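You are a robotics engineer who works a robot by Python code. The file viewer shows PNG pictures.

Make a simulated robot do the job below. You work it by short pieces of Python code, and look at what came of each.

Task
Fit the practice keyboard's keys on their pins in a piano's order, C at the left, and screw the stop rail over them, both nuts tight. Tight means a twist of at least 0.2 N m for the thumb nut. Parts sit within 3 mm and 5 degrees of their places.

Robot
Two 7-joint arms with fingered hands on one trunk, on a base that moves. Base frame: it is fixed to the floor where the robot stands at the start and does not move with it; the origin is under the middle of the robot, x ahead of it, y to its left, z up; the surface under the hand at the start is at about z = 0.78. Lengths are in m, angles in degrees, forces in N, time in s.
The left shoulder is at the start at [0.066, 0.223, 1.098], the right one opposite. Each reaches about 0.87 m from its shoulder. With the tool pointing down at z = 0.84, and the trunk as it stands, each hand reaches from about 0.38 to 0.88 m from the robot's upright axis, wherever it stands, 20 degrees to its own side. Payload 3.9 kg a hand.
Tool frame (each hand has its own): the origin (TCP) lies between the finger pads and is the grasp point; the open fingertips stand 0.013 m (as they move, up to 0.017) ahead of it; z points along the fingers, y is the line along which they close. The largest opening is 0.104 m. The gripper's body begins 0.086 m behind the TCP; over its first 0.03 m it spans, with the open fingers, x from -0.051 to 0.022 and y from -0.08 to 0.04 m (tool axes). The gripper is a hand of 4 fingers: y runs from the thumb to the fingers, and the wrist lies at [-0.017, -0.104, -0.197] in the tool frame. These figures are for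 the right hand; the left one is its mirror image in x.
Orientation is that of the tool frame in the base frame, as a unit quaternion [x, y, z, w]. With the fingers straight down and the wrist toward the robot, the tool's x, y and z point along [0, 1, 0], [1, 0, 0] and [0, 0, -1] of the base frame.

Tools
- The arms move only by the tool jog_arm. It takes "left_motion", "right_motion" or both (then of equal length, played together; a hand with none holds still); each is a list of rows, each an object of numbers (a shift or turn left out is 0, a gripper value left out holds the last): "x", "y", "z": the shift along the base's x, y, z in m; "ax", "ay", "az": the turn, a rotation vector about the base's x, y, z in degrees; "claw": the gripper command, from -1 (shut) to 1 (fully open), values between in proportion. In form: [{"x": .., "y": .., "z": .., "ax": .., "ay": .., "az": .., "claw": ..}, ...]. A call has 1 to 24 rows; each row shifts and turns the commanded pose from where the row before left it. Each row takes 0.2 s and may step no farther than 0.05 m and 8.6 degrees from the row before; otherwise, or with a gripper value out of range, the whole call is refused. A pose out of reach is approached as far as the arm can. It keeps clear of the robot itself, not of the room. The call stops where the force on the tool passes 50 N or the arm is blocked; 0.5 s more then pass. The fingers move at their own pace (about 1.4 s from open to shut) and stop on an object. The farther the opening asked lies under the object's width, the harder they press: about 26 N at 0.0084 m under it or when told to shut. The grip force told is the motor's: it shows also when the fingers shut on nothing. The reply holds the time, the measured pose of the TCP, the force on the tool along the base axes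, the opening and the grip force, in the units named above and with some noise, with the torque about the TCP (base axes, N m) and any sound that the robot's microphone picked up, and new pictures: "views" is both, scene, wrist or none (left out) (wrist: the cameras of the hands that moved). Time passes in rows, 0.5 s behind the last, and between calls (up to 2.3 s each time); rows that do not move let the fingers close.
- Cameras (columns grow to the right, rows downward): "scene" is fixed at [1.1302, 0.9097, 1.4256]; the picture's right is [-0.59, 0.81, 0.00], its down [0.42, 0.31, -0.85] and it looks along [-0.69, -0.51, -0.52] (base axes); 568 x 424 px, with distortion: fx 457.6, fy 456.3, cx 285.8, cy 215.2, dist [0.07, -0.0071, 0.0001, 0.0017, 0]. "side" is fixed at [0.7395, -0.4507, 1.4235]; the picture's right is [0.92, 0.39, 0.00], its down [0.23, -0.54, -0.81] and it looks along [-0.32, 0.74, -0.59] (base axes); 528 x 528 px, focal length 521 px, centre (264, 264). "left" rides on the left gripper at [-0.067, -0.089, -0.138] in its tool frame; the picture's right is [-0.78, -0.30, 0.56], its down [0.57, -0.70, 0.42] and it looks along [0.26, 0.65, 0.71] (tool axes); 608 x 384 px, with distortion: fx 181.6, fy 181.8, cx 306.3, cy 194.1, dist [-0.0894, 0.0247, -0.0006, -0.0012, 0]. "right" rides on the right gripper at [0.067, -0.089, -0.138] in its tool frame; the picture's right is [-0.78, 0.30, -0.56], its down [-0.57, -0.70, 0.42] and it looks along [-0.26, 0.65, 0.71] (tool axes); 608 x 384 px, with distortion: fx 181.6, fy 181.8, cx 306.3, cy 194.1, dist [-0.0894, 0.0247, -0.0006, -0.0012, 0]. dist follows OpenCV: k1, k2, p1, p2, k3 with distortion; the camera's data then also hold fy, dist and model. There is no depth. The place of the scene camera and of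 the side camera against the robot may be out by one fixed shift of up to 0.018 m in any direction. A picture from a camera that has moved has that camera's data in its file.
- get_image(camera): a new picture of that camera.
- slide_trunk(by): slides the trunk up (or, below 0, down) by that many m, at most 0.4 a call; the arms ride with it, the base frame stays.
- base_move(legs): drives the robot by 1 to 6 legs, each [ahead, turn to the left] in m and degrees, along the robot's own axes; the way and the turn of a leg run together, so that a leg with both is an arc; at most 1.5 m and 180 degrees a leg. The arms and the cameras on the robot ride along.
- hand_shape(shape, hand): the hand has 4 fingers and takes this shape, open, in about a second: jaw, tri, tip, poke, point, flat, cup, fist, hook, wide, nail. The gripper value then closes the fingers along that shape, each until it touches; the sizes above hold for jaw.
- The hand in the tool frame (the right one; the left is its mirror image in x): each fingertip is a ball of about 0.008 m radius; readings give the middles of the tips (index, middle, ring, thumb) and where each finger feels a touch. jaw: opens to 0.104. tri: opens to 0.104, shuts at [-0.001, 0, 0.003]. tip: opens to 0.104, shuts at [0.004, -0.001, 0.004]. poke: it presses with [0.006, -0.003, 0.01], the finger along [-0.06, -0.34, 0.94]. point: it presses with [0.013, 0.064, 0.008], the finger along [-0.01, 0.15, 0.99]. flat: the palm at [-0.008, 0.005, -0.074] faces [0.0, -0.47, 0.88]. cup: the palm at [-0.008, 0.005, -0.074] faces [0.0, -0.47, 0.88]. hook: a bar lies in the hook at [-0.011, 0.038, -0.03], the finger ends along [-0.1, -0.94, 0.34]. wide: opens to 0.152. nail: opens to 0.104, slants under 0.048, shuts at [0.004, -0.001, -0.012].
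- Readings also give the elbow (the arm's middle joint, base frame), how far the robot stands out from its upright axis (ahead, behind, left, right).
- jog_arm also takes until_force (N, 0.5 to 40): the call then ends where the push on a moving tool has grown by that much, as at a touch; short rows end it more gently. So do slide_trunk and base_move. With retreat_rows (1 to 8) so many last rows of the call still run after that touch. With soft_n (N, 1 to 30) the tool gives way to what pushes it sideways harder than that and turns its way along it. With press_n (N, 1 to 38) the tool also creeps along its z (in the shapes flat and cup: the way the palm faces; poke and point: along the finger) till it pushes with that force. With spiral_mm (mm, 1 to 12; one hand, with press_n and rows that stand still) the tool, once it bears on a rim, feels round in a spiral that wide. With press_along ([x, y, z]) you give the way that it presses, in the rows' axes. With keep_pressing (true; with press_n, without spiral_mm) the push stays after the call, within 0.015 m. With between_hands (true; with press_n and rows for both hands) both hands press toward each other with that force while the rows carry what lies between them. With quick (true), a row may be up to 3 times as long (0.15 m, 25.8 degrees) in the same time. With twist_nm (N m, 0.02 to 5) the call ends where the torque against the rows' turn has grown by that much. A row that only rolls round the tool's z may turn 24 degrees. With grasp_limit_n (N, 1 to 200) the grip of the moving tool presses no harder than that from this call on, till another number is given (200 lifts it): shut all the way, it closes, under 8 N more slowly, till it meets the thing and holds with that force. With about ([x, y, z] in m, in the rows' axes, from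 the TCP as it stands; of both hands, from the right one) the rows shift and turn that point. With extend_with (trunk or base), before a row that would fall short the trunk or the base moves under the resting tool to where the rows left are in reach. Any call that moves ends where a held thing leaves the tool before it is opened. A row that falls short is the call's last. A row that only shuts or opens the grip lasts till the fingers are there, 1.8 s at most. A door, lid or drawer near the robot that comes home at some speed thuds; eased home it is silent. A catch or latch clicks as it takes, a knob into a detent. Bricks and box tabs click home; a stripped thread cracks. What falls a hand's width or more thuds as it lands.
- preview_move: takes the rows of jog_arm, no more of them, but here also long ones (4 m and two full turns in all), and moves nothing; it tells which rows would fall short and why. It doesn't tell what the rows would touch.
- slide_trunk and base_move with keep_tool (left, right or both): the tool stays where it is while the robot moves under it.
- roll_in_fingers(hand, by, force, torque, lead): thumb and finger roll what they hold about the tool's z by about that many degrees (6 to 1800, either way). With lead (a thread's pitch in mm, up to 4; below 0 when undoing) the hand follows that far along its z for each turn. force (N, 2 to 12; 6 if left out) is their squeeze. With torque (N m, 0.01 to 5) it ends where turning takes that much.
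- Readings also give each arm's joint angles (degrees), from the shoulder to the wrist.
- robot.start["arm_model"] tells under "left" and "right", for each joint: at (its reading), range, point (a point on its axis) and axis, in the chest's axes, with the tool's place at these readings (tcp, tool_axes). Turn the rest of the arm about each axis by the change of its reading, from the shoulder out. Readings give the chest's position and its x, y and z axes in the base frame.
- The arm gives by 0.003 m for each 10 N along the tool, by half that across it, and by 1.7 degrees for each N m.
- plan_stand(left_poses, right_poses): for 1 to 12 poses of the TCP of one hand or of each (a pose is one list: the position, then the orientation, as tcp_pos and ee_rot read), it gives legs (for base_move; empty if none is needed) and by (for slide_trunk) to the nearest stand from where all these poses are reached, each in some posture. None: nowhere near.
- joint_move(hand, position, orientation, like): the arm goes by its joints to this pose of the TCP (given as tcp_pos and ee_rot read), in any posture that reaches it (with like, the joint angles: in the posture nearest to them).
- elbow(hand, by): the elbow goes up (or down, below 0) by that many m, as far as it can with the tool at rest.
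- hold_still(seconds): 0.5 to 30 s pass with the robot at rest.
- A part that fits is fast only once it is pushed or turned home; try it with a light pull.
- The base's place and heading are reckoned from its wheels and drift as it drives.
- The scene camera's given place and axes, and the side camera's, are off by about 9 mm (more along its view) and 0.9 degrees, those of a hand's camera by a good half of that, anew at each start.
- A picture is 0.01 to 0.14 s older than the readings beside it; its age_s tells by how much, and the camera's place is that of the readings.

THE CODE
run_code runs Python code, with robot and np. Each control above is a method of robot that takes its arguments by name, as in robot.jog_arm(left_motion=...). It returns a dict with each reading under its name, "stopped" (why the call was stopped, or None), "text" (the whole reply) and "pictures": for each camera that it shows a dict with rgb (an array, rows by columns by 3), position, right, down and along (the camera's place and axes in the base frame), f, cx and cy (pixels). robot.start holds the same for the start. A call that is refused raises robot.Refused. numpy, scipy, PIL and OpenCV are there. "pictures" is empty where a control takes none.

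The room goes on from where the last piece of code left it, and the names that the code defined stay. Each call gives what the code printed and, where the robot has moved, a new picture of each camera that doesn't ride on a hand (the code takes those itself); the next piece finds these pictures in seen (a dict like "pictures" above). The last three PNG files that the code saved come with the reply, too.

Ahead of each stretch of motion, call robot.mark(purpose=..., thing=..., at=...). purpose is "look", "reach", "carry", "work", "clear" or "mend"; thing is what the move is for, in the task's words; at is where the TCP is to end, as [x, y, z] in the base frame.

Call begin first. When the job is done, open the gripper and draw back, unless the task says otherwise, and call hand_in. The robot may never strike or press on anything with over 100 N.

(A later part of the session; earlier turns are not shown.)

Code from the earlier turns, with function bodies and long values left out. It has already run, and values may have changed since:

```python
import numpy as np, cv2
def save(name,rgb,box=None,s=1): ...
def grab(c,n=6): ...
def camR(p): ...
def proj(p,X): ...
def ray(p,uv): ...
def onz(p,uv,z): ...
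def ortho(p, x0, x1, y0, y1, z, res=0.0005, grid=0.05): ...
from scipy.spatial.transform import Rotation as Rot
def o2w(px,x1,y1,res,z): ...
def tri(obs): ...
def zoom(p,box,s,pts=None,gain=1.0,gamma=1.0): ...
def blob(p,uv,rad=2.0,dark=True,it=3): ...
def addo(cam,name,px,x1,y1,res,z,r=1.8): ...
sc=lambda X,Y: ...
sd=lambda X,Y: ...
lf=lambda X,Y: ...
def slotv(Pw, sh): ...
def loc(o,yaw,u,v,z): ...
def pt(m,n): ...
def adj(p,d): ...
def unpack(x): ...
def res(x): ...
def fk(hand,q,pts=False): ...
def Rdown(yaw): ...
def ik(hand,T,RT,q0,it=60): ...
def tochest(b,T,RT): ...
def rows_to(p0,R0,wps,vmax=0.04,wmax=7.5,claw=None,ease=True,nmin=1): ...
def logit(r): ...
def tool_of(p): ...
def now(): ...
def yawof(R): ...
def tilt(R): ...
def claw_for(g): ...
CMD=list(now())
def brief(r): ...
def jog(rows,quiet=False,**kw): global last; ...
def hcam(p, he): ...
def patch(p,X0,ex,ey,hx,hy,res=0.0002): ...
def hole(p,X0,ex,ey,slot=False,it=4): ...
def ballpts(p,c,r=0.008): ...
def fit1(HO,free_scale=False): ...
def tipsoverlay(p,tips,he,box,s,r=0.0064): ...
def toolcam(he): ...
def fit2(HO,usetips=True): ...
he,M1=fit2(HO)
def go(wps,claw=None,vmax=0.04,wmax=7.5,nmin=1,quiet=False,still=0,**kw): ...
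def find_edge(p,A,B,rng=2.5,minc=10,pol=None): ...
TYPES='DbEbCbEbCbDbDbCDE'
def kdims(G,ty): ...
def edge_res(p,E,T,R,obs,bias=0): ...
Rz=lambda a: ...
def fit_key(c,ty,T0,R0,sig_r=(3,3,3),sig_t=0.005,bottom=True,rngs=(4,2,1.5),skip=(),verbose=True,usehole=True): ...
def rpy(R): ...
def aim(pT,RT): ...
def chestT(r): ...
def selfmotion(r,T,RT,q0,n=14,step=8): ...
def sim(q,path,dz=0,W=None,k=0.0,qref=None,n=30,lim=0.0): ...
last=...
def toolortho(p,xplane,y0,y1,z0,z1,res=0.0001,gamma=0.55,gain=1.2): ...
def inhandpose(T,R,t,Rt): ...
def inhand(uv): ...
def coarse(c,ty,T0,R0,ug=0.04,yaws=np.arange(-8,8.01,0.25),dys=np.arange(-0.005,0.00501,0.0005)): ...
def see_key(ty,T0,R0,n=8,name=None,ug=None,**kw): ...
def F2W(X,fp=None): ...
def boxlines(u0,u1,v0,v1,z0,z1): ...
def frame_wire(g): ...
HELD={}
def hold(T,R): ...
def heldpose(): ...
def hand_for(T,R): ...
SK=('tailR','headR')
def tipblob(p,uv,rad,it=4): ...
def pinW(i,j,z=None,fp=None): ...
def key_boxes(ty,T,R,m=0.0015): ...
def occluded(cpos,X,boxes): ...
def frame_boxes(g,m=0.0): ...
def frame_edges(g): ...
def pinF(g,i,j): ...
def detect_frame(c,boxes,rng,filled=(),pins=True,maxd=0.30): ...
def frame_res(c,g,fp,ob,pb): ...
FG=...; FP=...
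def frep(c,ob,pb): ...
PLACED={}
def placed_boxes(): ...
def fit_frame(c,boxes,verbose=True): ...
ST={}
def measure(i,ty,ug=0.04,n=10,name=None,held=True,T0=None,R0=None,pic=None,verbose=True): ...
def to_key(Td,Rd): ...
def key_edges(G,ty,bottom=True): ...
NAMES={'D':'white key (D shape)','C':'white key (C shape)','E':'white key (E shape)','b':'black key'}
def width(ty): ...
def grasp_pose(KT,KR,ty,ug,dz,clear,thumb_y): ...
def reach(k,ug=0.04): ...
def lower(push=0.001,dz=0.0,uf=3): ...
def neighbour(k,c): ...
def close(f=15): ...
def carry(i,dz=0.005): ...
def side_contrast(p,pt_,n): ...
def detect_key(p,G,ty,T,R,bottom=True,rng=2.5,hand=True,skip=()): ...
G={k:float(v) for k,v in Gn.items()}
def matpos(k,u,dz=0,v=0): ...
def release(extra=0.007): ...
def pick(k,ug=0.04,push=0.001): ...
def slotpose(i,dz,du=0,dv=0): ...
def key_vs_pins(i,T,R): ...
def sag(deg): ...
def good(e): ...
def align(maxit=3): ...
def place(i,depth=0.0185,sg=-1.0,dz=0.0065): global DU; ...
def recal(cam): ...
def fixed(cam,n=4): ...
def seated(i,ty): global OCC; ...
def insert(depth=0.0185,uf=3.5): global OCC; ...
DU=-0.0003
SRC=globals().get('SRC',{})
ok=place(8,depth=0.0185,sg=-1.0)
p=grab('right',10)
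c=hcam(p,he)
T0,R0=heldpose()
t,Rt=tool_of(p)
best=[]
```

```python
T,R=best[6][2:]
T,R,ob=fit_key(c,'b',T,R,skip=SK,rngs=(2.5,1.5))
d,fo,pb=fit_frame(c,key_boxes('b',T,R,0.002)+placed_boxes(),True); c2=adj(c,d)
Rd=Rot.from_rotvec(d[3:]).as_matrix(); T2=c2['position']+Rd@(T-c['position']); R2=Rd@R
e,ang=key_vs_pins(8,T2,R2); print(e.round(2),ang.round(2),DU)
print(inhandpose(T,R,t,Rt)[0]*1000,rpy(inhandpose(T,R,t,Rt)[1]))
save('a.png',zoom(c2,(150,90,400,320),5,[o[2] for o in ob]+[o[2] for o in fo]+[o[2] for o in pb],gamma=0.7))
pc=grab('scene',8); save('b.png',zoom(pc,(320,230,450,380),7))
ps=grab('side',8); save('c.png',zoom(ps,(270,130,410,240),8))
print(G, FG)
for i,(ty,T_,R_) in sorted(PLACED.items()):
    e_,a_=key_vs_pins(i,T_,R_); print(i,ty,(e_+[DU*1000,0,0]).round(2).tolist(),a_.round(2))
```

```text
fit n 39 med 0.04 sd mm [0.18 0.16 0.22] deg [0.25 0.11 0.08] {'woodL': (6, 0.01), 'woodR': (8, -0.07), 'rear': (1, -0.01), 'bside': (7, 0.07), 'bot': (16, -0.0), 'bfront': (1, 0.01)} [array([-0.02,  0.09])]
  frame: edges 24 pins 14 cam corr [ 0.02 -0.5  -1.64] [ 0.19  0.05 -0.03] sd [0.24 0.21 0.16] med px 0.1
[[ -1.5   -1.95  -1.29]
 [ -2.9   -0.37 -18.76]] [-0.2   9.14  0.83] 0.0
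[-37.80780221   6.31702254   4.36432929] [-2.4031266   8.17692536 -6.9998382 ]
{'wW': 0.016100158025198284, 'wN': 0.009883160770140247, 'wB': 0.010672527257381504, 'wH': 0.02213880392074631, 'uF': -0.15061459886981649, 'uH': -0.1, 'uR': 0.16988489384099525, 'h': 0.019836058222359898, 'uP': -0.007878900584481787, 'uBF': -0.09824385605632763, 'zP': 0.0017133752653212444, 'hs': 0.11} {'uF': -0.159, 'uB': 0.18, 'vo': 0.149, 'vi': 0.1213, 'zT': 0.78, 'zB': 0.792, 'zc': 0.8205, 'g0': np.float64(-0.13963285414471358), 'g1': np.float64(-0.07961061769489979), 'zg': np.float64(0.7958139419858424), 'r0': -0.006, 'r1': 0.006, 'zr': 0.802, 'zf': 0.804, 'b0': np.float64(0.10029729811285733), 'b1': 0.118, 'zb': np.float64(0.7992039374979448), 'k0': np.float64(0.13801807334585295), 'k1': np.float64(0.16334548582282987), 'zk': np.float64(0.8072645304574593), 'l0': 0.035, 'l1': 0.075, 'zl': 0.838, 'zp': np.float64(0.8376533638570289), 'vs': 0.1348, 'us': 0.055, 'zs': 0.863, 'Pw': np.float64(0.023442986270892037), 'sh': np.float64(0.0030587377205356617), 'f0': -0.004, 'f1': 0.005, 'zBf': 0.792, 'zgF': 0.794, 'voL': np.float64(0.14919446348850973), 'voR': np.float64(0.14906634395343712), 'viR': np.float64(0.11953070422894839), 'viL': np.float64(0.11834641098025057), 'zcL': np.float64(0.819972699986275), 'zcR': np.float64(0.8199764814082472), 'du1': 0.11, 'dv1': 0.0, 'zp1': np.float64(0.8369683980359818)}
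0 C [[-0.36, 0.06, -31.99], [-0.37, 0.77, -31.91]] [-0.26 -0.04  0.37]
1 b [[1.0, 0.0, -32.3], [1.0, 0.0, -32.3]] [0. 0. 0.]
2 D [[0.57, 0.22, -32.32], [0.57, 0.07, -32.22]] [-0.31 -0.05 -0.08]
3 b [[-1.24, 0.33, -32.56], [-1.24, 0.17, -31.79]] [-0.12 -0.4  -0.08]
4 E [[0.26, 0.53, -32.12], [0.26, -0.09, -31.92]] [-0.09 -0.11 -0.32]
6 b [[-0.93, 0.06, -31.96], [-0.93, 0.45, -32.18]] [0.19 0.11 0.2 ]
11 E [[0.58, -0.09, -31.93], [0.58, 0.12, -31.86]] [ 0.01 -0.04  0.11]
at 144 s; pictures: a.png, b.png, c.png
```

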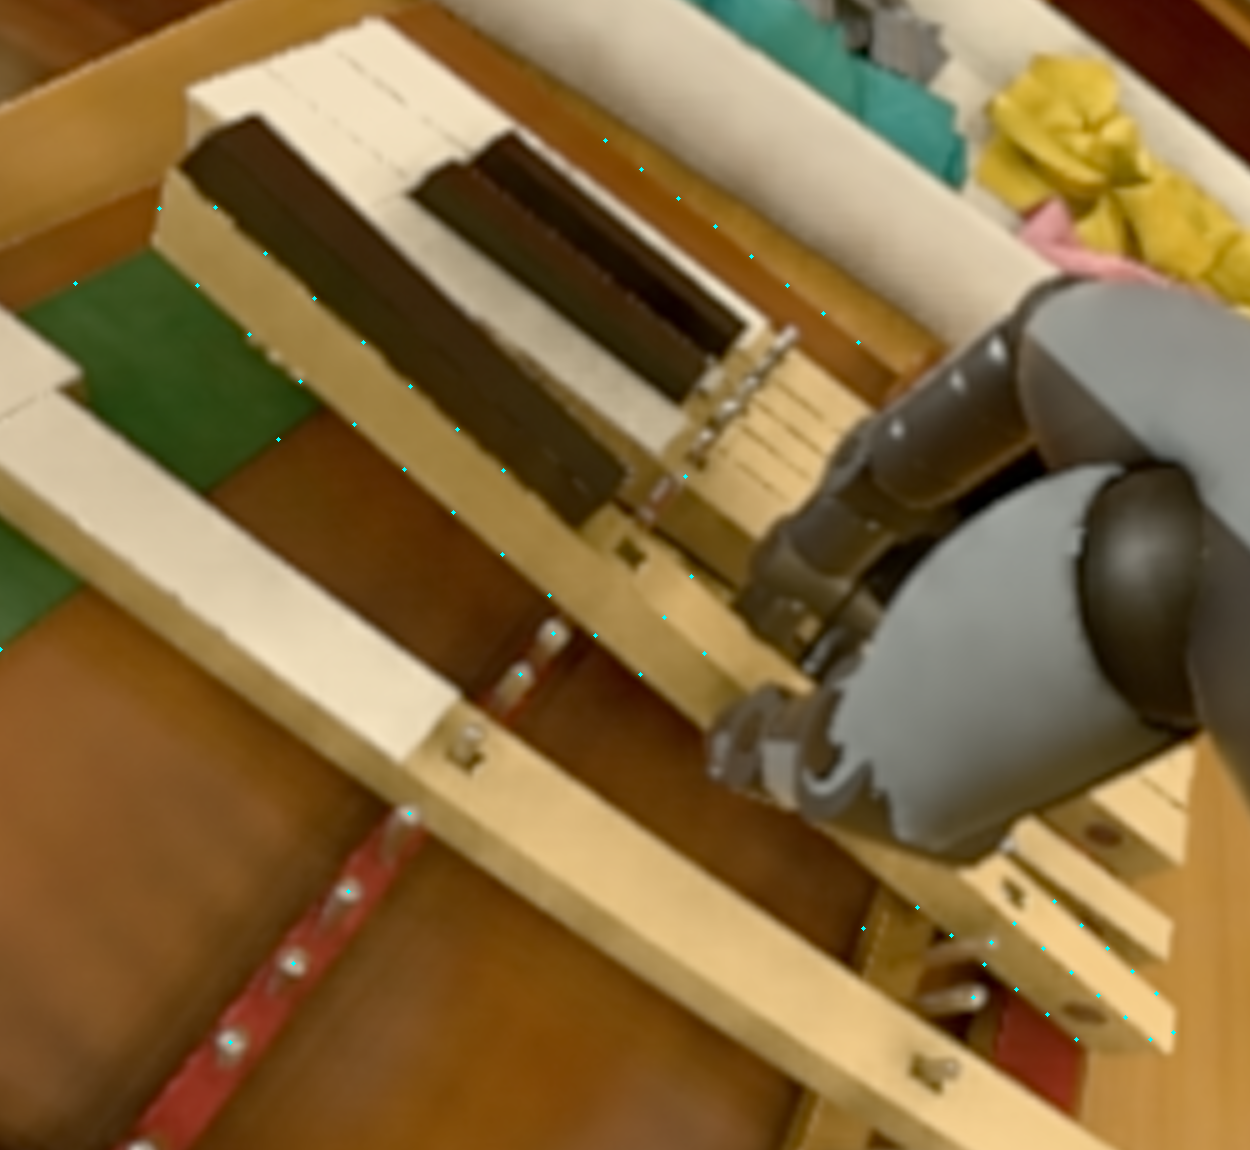

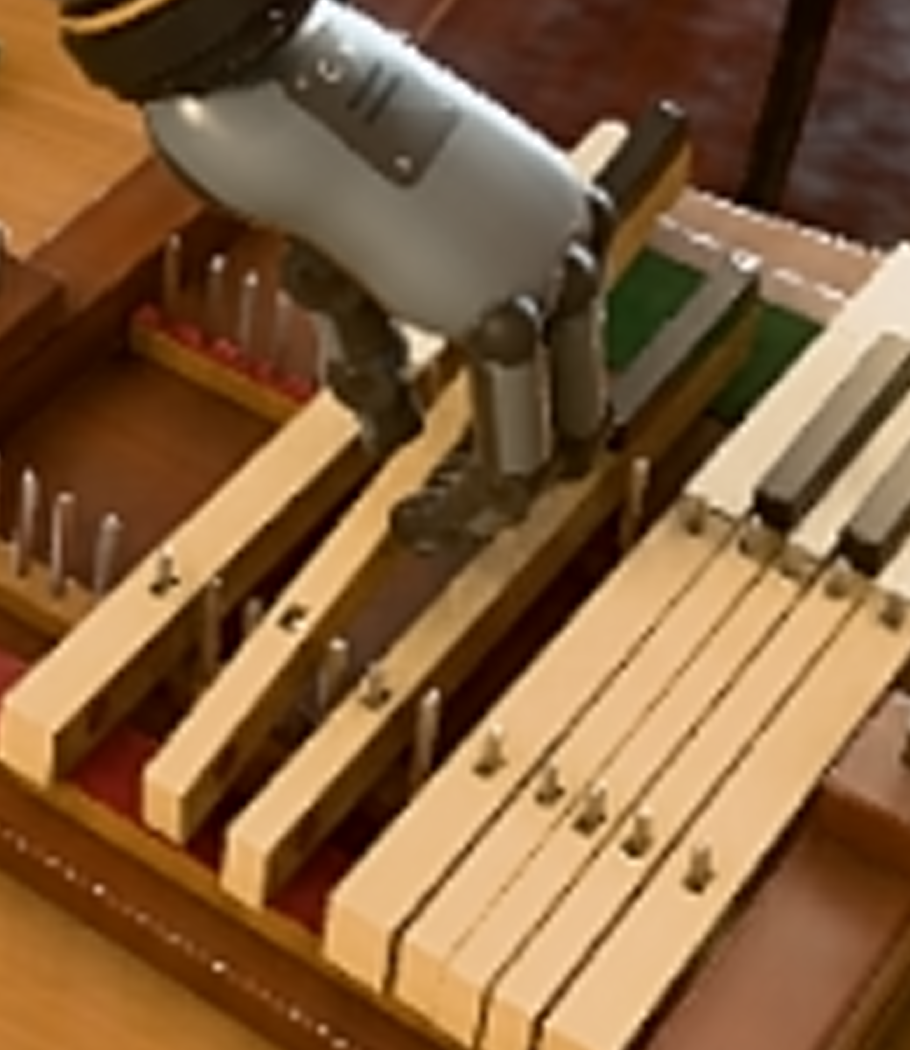

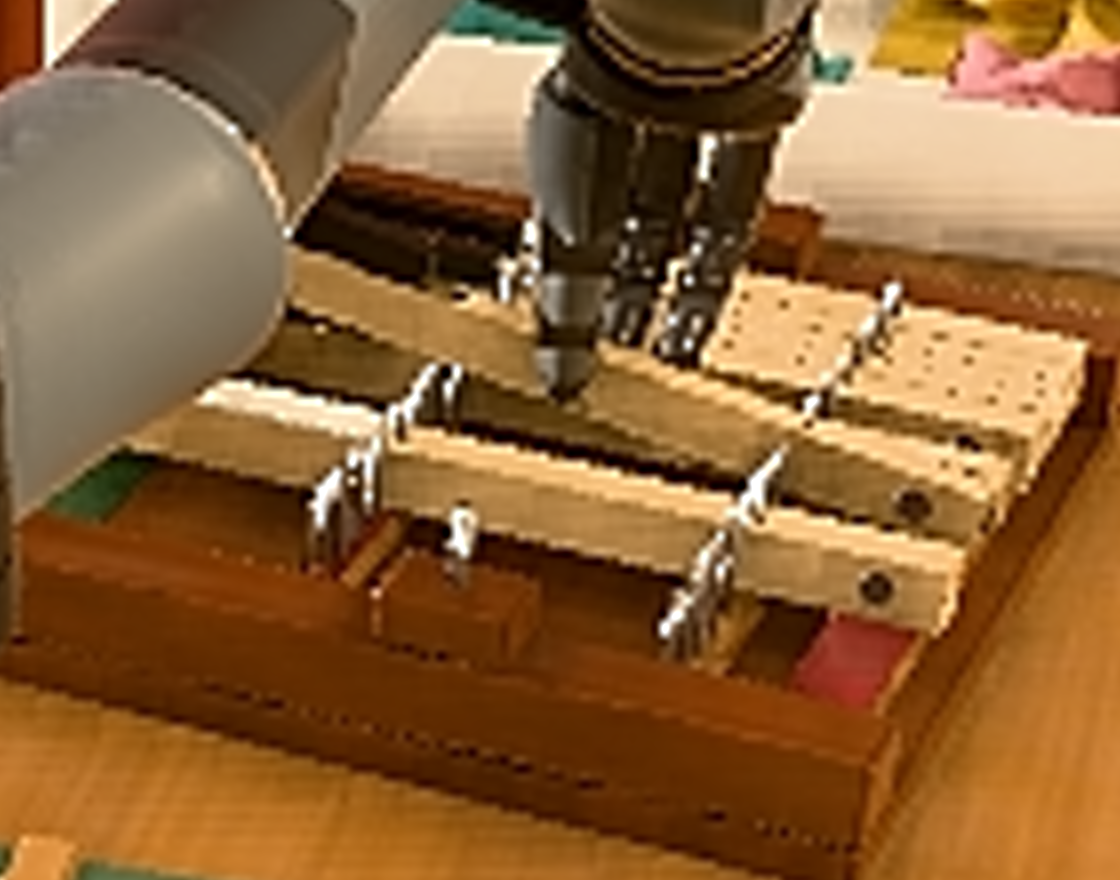

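```python
HELD['a']=Rt.T@(T-t); HELD['R']=Rt.T@R
ST.update(T=T2,R=R2,t=c2['position']+Rd@(t-c['position']),Rt=Rd@Rt,e=e,ang=ang)
def pitched(i,zf,pit,du=0.0,dv=0.0):
    Rk=Rz(FP[2])@Rot.from_euler('y',pit,degrees=True).as_matrix()
    B=F2W([du+DU,slotv(FG['Pw'],FG['sh'])[i]+dv,FG['zp']+zf]); return B+Rk@np.array([0,0,0.020]),Rk
tg=to_key(*pitched(8,0.0003,8.5,du=-0.0002))
print(((tg[0]-CMD[0])*1000).round(2),np.degrees(Rot.from_matrix(tg[1]@CMD[1].T).as_rotvec()).round(2))
robot.mark(purpose='mend',thing='black key: bring its front hole over the pin',at=[float(v) for v in tg[0]])
r=go([tg],vmax=0.0015,still=1,until_force=4)
e=measure(8,'b',0.04,pic='a.png')
```

```text
[1.2  1.19 2.04] [ 0.15 -0.65 -0.86]
t 144.8 tcp [0.4757 0.6769 0.8538] yaw 92.54 tilt [1.91 5.81] | cmd-meas [-1.1 -0.7  0.7] F [0.0, 0.6, 0.6] T [-0.03, -0.03, 0.02] gap 0.0037 grip 15.0 stop None
   right_fingertips: [[0.0073, 0.0114, 0.004], [-0.011, 0.0091, 0.0038], [-0.0304, 0.0083, -0.0002], [-0.0003, -0.0111, 0.003]]
   right_touch: [[0.0079, 0.0068, 0.0041], [-0.0096, 0.0033, 0.0046], [-0.0289, 0.0015, 0.0014], [-0.0011, -0.0065, 0.0026]]
   right_joint angles: [83.6, 50.2, -66.6, 85.0, 102.5, -57.2, -4.8]
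   right joints allow a turn about the tool's z of: [150.0, -50.0]
  fit n 39 med 0.07 sd mm [0.23 0.18 0.24] deg [0.27 0.13 0.09] {'woodL': (6, 0.06), 'woodR': (8, -0.09), 'rear': (1, 0.0), 'bside': (7, 0.07), 'bot': (16, 0.0), 'bfront': (1, 0.03)} [array([-0.03,  0.21])]
  frame: edges 26 pins 13 cam corr [-1.03 -0.72 -1.  ] [ 0.12  0.07 -0.07] sd [0.26 0.2  0.14] med px 0.07
  in hand [-38.26   6.85   3.69] [-2.72  7.66 -7.38] | holes-pins (u,v,z): front [-0.47  0.62 -0.73] back [ -1.47  -0.14 -15.53] rpy [-0.4   7.73 -0.4 ]
at 145 s; pictures: scene, side, a.png
```

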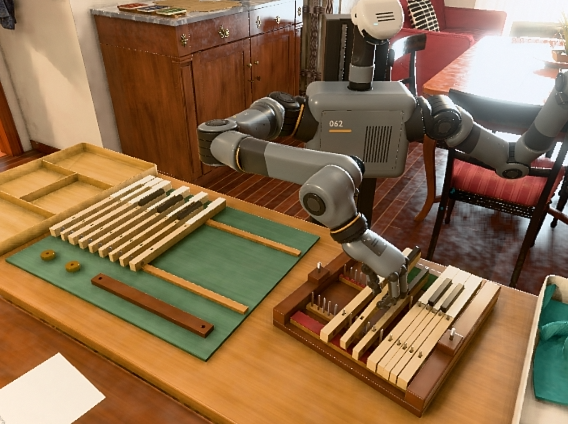

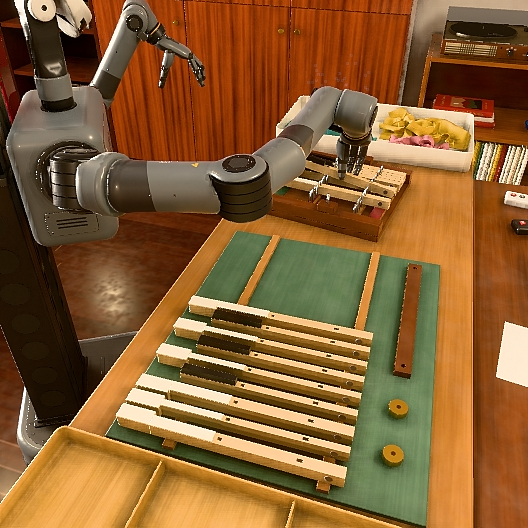

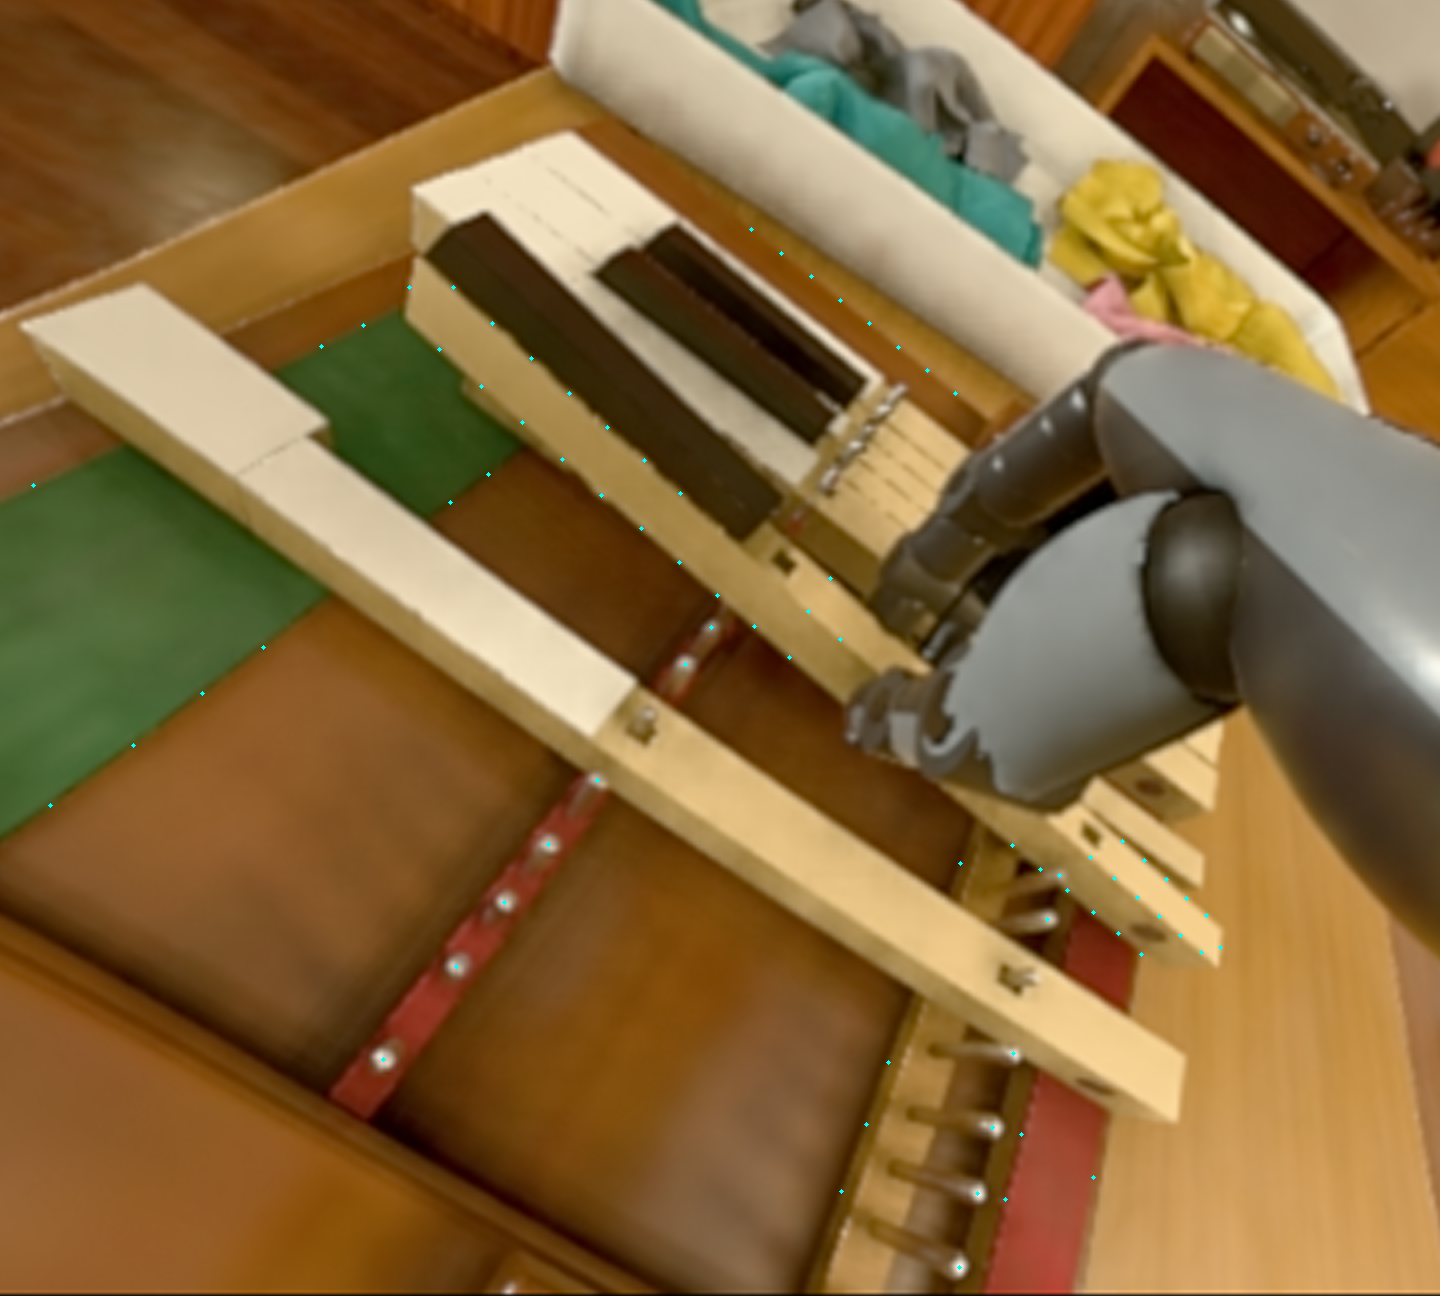

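```python
tg=to_key(*pitched(8,-0.0048,5.6,du=0.0,dv=0.0002))
print(((tg[0]-CMD[0])*1000).round(2),np.degrees(Rot.from_matrix(tg[1]@CMD[1].T).as_rotvec()).round(2))
r=go([tg],vmax=0.0015,still=1,until_force=3.5)
e=measure(8,'b',0.04,pic='a.png')
```

```text
[-0.17 -0.27 -2.55] [ 0.23 -2.16  0.35]
t 145.6 tcp [0.4745 0.6758 0.8506] yaw 92.61 tilt [2.21 3.94] | cmd-meas [0.  0.2 1.3] F [0.0, 0.4, 0.2] T [-0.01, 0.03, 0.03] gap 0.0037 grip 14.9 stop None
   right_fingertips: [[0.0073, 0.0114, 0.004], [-0.011, 0.0091, 0.0038], [-0.0304, 0.0083, -0.0002], [-0.0003, -0.0111, 0.003]]
   right_touch: [[0.0076, 0.0071, 0.0041], [-0.01, 0.0037, 0.0043], [-0.0287, 0.0024, 0.002], [-0.0011, -0.0057, 0.003]]
   right_joint angles: [83.5, 50.9, -67.4, 87.1, 100.2, -55.8, -3.7]
   right joints allow a turn about the tool's z of: [150.0, -60.0]
  fit n 39 med 0.05 sd mm [0.17 0.15 0.22] deg [0.24 0.11 0.08] {'woodL': (6, 0.06), 'woodR': (8, -0.05), 'rear': (1, 0.01), 'bside': (7, 0.08), 'bot': (16, 0.0), 'bfront': (1, 0.02)} [array([-0.01,  0.06])]
  frame: edges 24 pins 13 cam corr [-0.53  0.07 -0.82] [ 0.17 -0.01  0.03] sd [0.21 0.2  0.16] med px 0.09
  in hand [-38.     6.73   3.9 ] [-2.55  7.81 -7.38] | holes-pins (u,v,z): front [-0.4   0.43 -4.77] back [-9.90e-01 -1.00e-02 -1.62e+01] rpy [ 0.27  5.96 -0.23]
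at 146 s; pictures: scene, side, a.png
```

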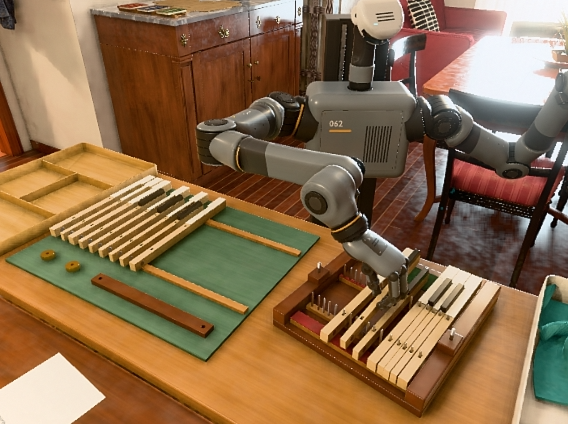

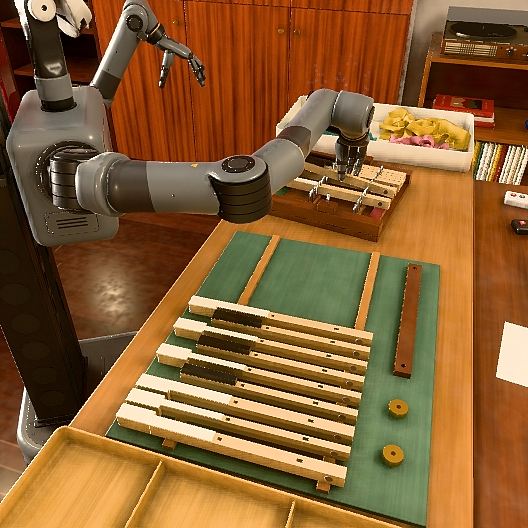

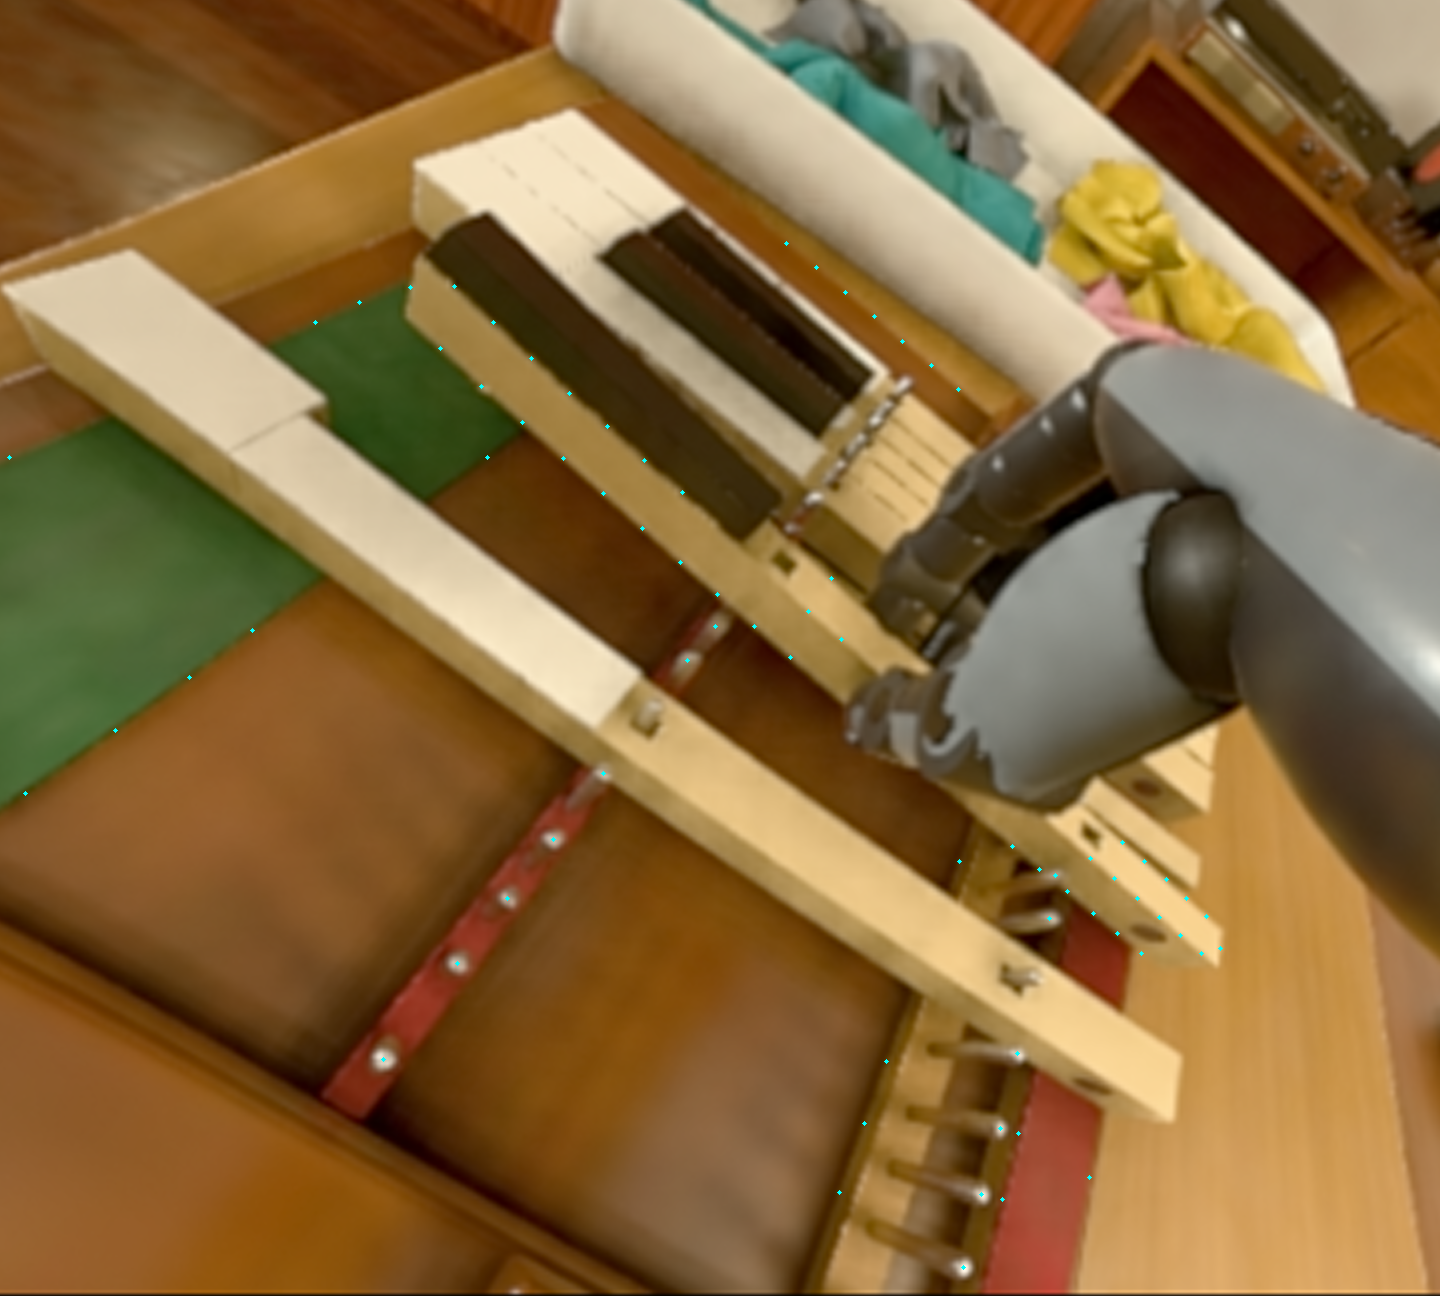

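```python
tg=to_key(*pitched(8,-0.0175,0.5,du=0.0,dv=0.0002))
print(((tg[0]-CMD[0])*1000).round(2),np.degrees(Rot.from_matrix(tg[1]@CMD[1].T).as_rotvec()).round(2))
robot.mark(purpose='carry',thing='black key onto its pins',at=[float(v) for v in tg[0]])
r=go([tg],vmax=0.003,wmax=2,still=1,until_force=3.5)
p=grab('right',8); c=hcam(p,he); T0,R0=heldpose()
T,R,ob=fit_key(c,'b',T0,R0,sig_r=(0.5,1.5,1.5),sig_t=0.001,rngs=(3,1.5),skip=SK+('bot','both'),verbose=False)
d_,fo,pb=fit_frame(c,key_boxes('b',T,R,0.002)+placed_boxes(),False); c2=adj(c,d_); Rd=Rot.from_rotvec(d_[3:]).as_matrix()
e,ang=key_vs_pins(8,c2['position']+Rd@(T-c['position']),Rd@R); print(e.round(1),ang.round(1),len(ob))
save('a.png',zoom(c2,(80,60,440,384),3.2,[o[2] for o in ob],gamma=0.7))
if not r['stopped'] and e[:,2].max()<-13 and abs(ang[1])<2.6 and len(ob)>15: print(release())
```

```text
[-1.41  0.14 -8.92] [-0.69 -5.43  0.25]
t 146.8 tcp [0.472  0.6778 0.8423] yaw 93.24 tilt [ 1.55 -1.47] | cmd-meas [ 1.1 -1.6  0.7] F [0.0, -0.6, -0.5] T [0.01, 0.02, 0.01] gap 0.0041 grip 15.3 stop None
   right_fingertips: [[0.0073, 0.0114, 0.004], [-0.011, 0.0091, 0.0038], [-0.0297, 0.0072, -0.0003], [-0.0003, -0.0111, 0.003]]
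   right_touch: [[0.0077, 0.0069, 0.0036], [-0.01, 0.0041, 0.0036], [-0.0286, 0.0016, 0.0], [-0.0003, -0.0063, 0.0031]]
   right_joint angles: [84.1, 51.4, -70.1, 90.9, 93.8, -53.8, -0.8]
   right joints allow a turn about the tool's z of: [160.0, -60.0]
[[  0.3   0.7 -16.6]
 [  0.3   0.4 -17.8]] [-0.3  0.6 -0.2] 23
  after release: front [ -0.9   0.  -31.2] back [ -0.9   0.2 -31.9] [-0.4  0.3  0.1] n 40 SEATED
True
at 148 s; pictures: scene, side, a.png, b.png
```

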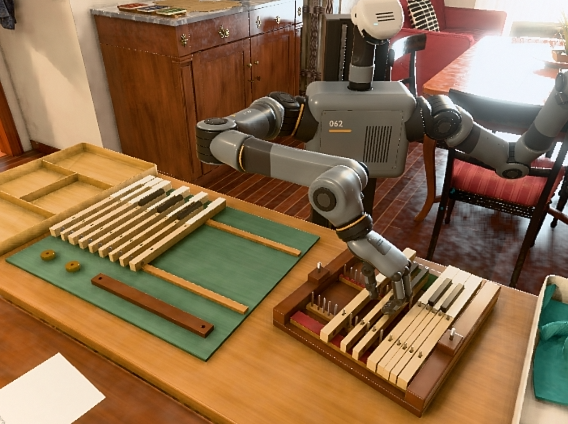

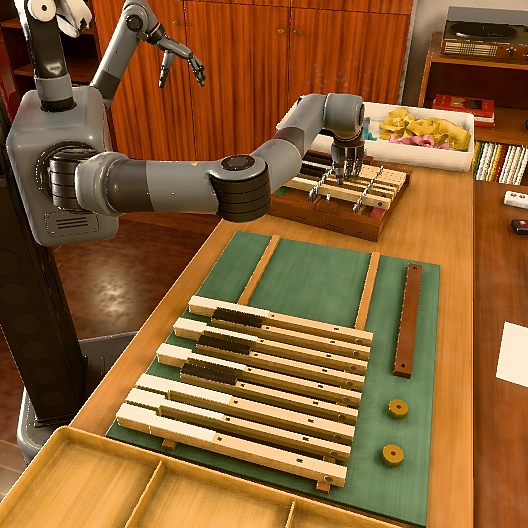

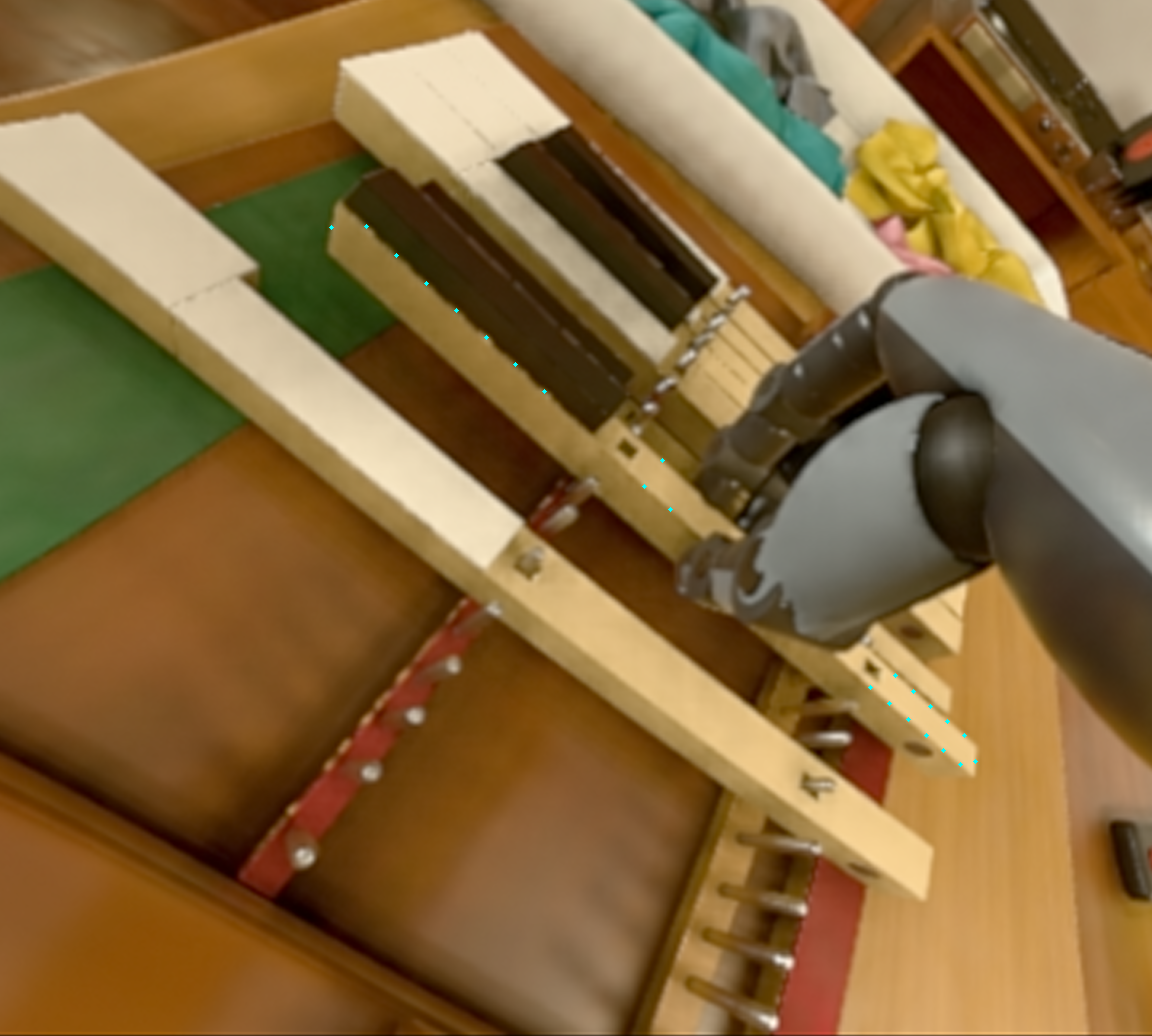

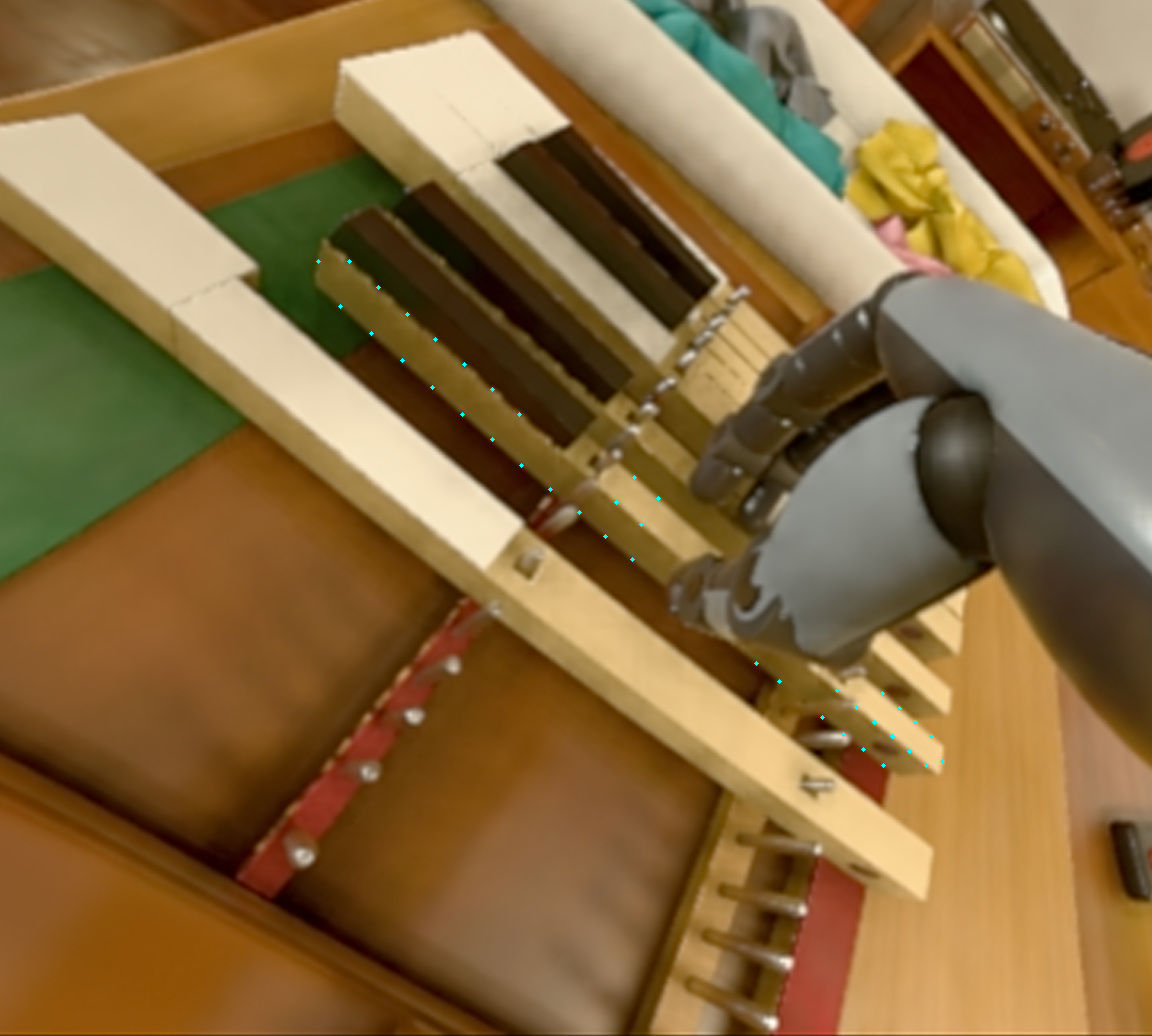

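```python
SRC['insert']='''
def look_in(i,ty):
    p=grab('right',8); c=hcam(p,he); T0,R0=heldpose()
    T,R,ob=fit_key(c,ty,T0,R0,sig_r=(0.5,1.5,1.5),sig_t=0.001,rngs=(3,1.5),skip=SK+('bot','both'),verbose=False)
    d_,fo,pb=fit_frame(c,key_boxes(ty,T,R,0.002)+placed_boxes(),False); c2=adj(c,d_); Rd=Rot.from_rotvec(d_[3:]).as_matrix()
    T2=c2['position']+Rd@(T-c['position']); e,ang=key_vs_pins(i,T2,Rd@R); ST.update(e=e,ang=ang)
    print('  inserted: front',e[0].round(1),'back',e[1].round(1),'shift in hand',((T-T0)*1000).round(1),rpy(R0.T@R).round(1),'n',len(ob),'F',last['right_ft_force'],'stopped' if last['stopped'] else '')
    save('a.png',zoom(c2,(80,60,440,384),3.2,[o[2] for o in ob],gamma=0.7))
    return e,ang,len(ob)
def start_on(d1=0.0038,uf=3.0):
    i=ST['i']; ty=TYPES[ST['k']]; e=ST['e']; z0=e[:,2].mean()/1000; p0=ST['ang'][1]
    robot.mark(purpose='carry',thing=NAMES[ty]+' onto its pins',at=[float(v) for v in now()[0]-[0,0,z0+0.018]])
    d=Rz(FP[2])@np.r_[-e[:,:2].mean(0)/1000*0.7,0]; n=int(np.ceil((z0+d1)/0.0017))
    rows=[dict(z=-float((z0+d1)/n)) for _ in range(n)]; rows[0].update(x=float(d[0]),y=float(d[1]))
    r=jog(rows+[dict(x=0.0)],until_force=uf,quiet=True)
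    e=measure(i,ty,ST['ug'],pic='a.png',verbose=False)
    return not r['stopped'] and e[:,2].max()<-2.2 and abs(ST['ang'][1]-p0)<0.75
def run_on(depth=0.0185,uf=3.5):
    i=ST['i']; ty=TYPES[ST['k']]; e=ST['e']; z0=e[:,2].mean()/1000
    d=Rz(FP[2])@np.r_[-e[:,:2].mean(0)/1000*0.5,0]; L=z0+depth; n=int(np.ceil(L/0.0045))
    rows=[dict(z=-float(L/n)) for _ in range(n)]; rows[0].update(x=float(d[0]),y=float(d[1]))
    r=jog(rows+[dict(x=0.0)],until_force=uf,quiet=True)
    e,ang,n=look_in(i,ty)
    return n>=14 and e[:,2].max()<-min(12,depth*1000-3.5) and abs(ang[1])<2.6
def insert(depth=0.0185):
    return start_on() and run_on(depth)
'''
exec(SRC['insert'],globals())
ok=pick(8,0.04); print(ok)
```

```text
t 152.2 tcp [0.531  0.1789 0.8273] yaw 97.97 tilt [-0.83  5.73] | cmd-meas [ 1.   0.5 -0.8] F [0.0, -1.1, -0.2] T [0.01, 0.0, -0.01] gap 0.0155 grip 0.0 stop None
   right_fingertips: [[0.0076, 0.0167, 0.0056], [-0.0105, 0.0163, 0.0042], [-0.0309, 0.0169, 0.0001], [0.0002, -0.018, 0.0033]]
   right_joint angles: [60.9, 119.4, -68.5, 103.1, 148.7, -71.5, -69.8]
   right joints allow a turn about the tool's z of: [220.0, -130.0]
  fit n 49 med 0.04 sd mm [0.11 0.08 0.12] deg [0.22 0.06 0.04] {'woodL': (6, 0.0), 'tailL': (9, 0.04), 'headL': (5, -0.04), 'woodR': (8, -0.01), 'rear': (1, 0.02), 'front': (2, 0.01), 'plate': (1, 0.0), 'bot': (14, -0.03), 'both': (3, 0.12)} [array([-0.02, -0.06])]
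  key [0.4925 0.1743 0.8148] rpy [-0.32 -0.    5.32] in hand [-38.86   0.79 -12.37] [-0.3   0.21 -2.65]
  to go (mm) [  0.61  -0.66 -11.12] key vs mat model [-0.4 -1.1  0.2]
t 153.3 tcp [0.5326 0.1796 0.8155] yaw 98.38 tilt [-0.87  5.79] | cmd-meas [-0.   0.1 -0.1] F [-0.4, -0.6, 0.0] T [0.01, 0.03, -0.01] gap 0.0156 grip 0.1 stop None
   right_fingertips: [[0.0076, 0.0167, 0.0056], [-0.0105, 0.0163, 0.0042], [-0.0309, 0.0169, 0.0001], [0.0002, -0.018, 0.0033]]
   right_joint angles: [60.2, 118.5, -69.3, 102.9, 148.5, -70.6, -71.1]
   right joints allow a turn about the tool's z of: [220.0, -130.0]
  fit n 47 med 0.04 sd mm [0.21 0.08 0.11] deg [0.26 0.08 0.05] {'woodL': (5, 0.01), 'tailL': (9, 0.03), 'headL': (5, -0.02), 'woodR': (8, -0.01), 'rear': (1, 0.02), 'front': (2, -0.0), 'plate': (1, -0.42), 'bot': (13, -0.03), 'both': (3, 0.06)} [array([0.02, 0.17])]
  key [0.4927 0.1764 0.8145] rpy [-0.54 -0.1   5.28] in hand [-39.86   2.66  -0.88] [-0.53  0.05 -3.1 ]
  thumb centre: depth 3.9, off the face 9.5 mm
t 154.4 tcp [0.5325 0.1795 0.8156] yaw 98.39 tilt [-0.87  5.75] | cmd-meas [ 0.   0.2 -0.2] F [0.0, -0.1, -0.3] T [0.0, -0.03, 0.03] gap 0.0063 grip 15.1 stop None
   right_mean force: [-0.23, 0.05, 0.72]
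   right_fingertips: [[0.0082, 0.0129, 0.0048], [-0.0117, 0.0116, 0.0033], [-0.0303, 0.0098, 0.0009], [0.0001, -0.015, 0.0039]]
   right_touch: [[0.0084, 0.0068, 0.0055], [-0.0118, 0.0061, 0.0047], [-0.0303, 0.0053, 0.0005], [-0.0012, -0.0096, 0.0045]]
   right_joint angles: [60.2, 118.6, -69.3, 102.9, 148.6, -70.6, -71.1]
   right joints allow a turn about the tool's z of: [220.0, -130.0]
  fit n 48 med 0.04 sd mm [0.2  0.08 0.11] deg [0.26 0.08 0.05] {'woodL': (6, 0.03), 'tailL': (9, 0.03), 'headL': (5, -0.02), 'woodR': (8, -0.03), 'rear': (1, 0.03), 'front': (2, 0.0), 'plate': (1, -0.3), 'bot': (13, -0.04), 'both': (3, 0.07)} [array([0.07, 0.04])]
  key [0.4932 0.1758 0.8144] rpy [-0.52 -0.06  5.01] in hand [-39.47   2.08  -1.02] [-0.51  0.13 -3.39]
  tips in key frame [[30.8, 13.6, -4.1], [50.8, 13.5, -4.7], [69.6, 12.8, -4.2], [40.6, -13.8, -4.3]]
True
at 154 s; pictures: scene, side, a.png
```

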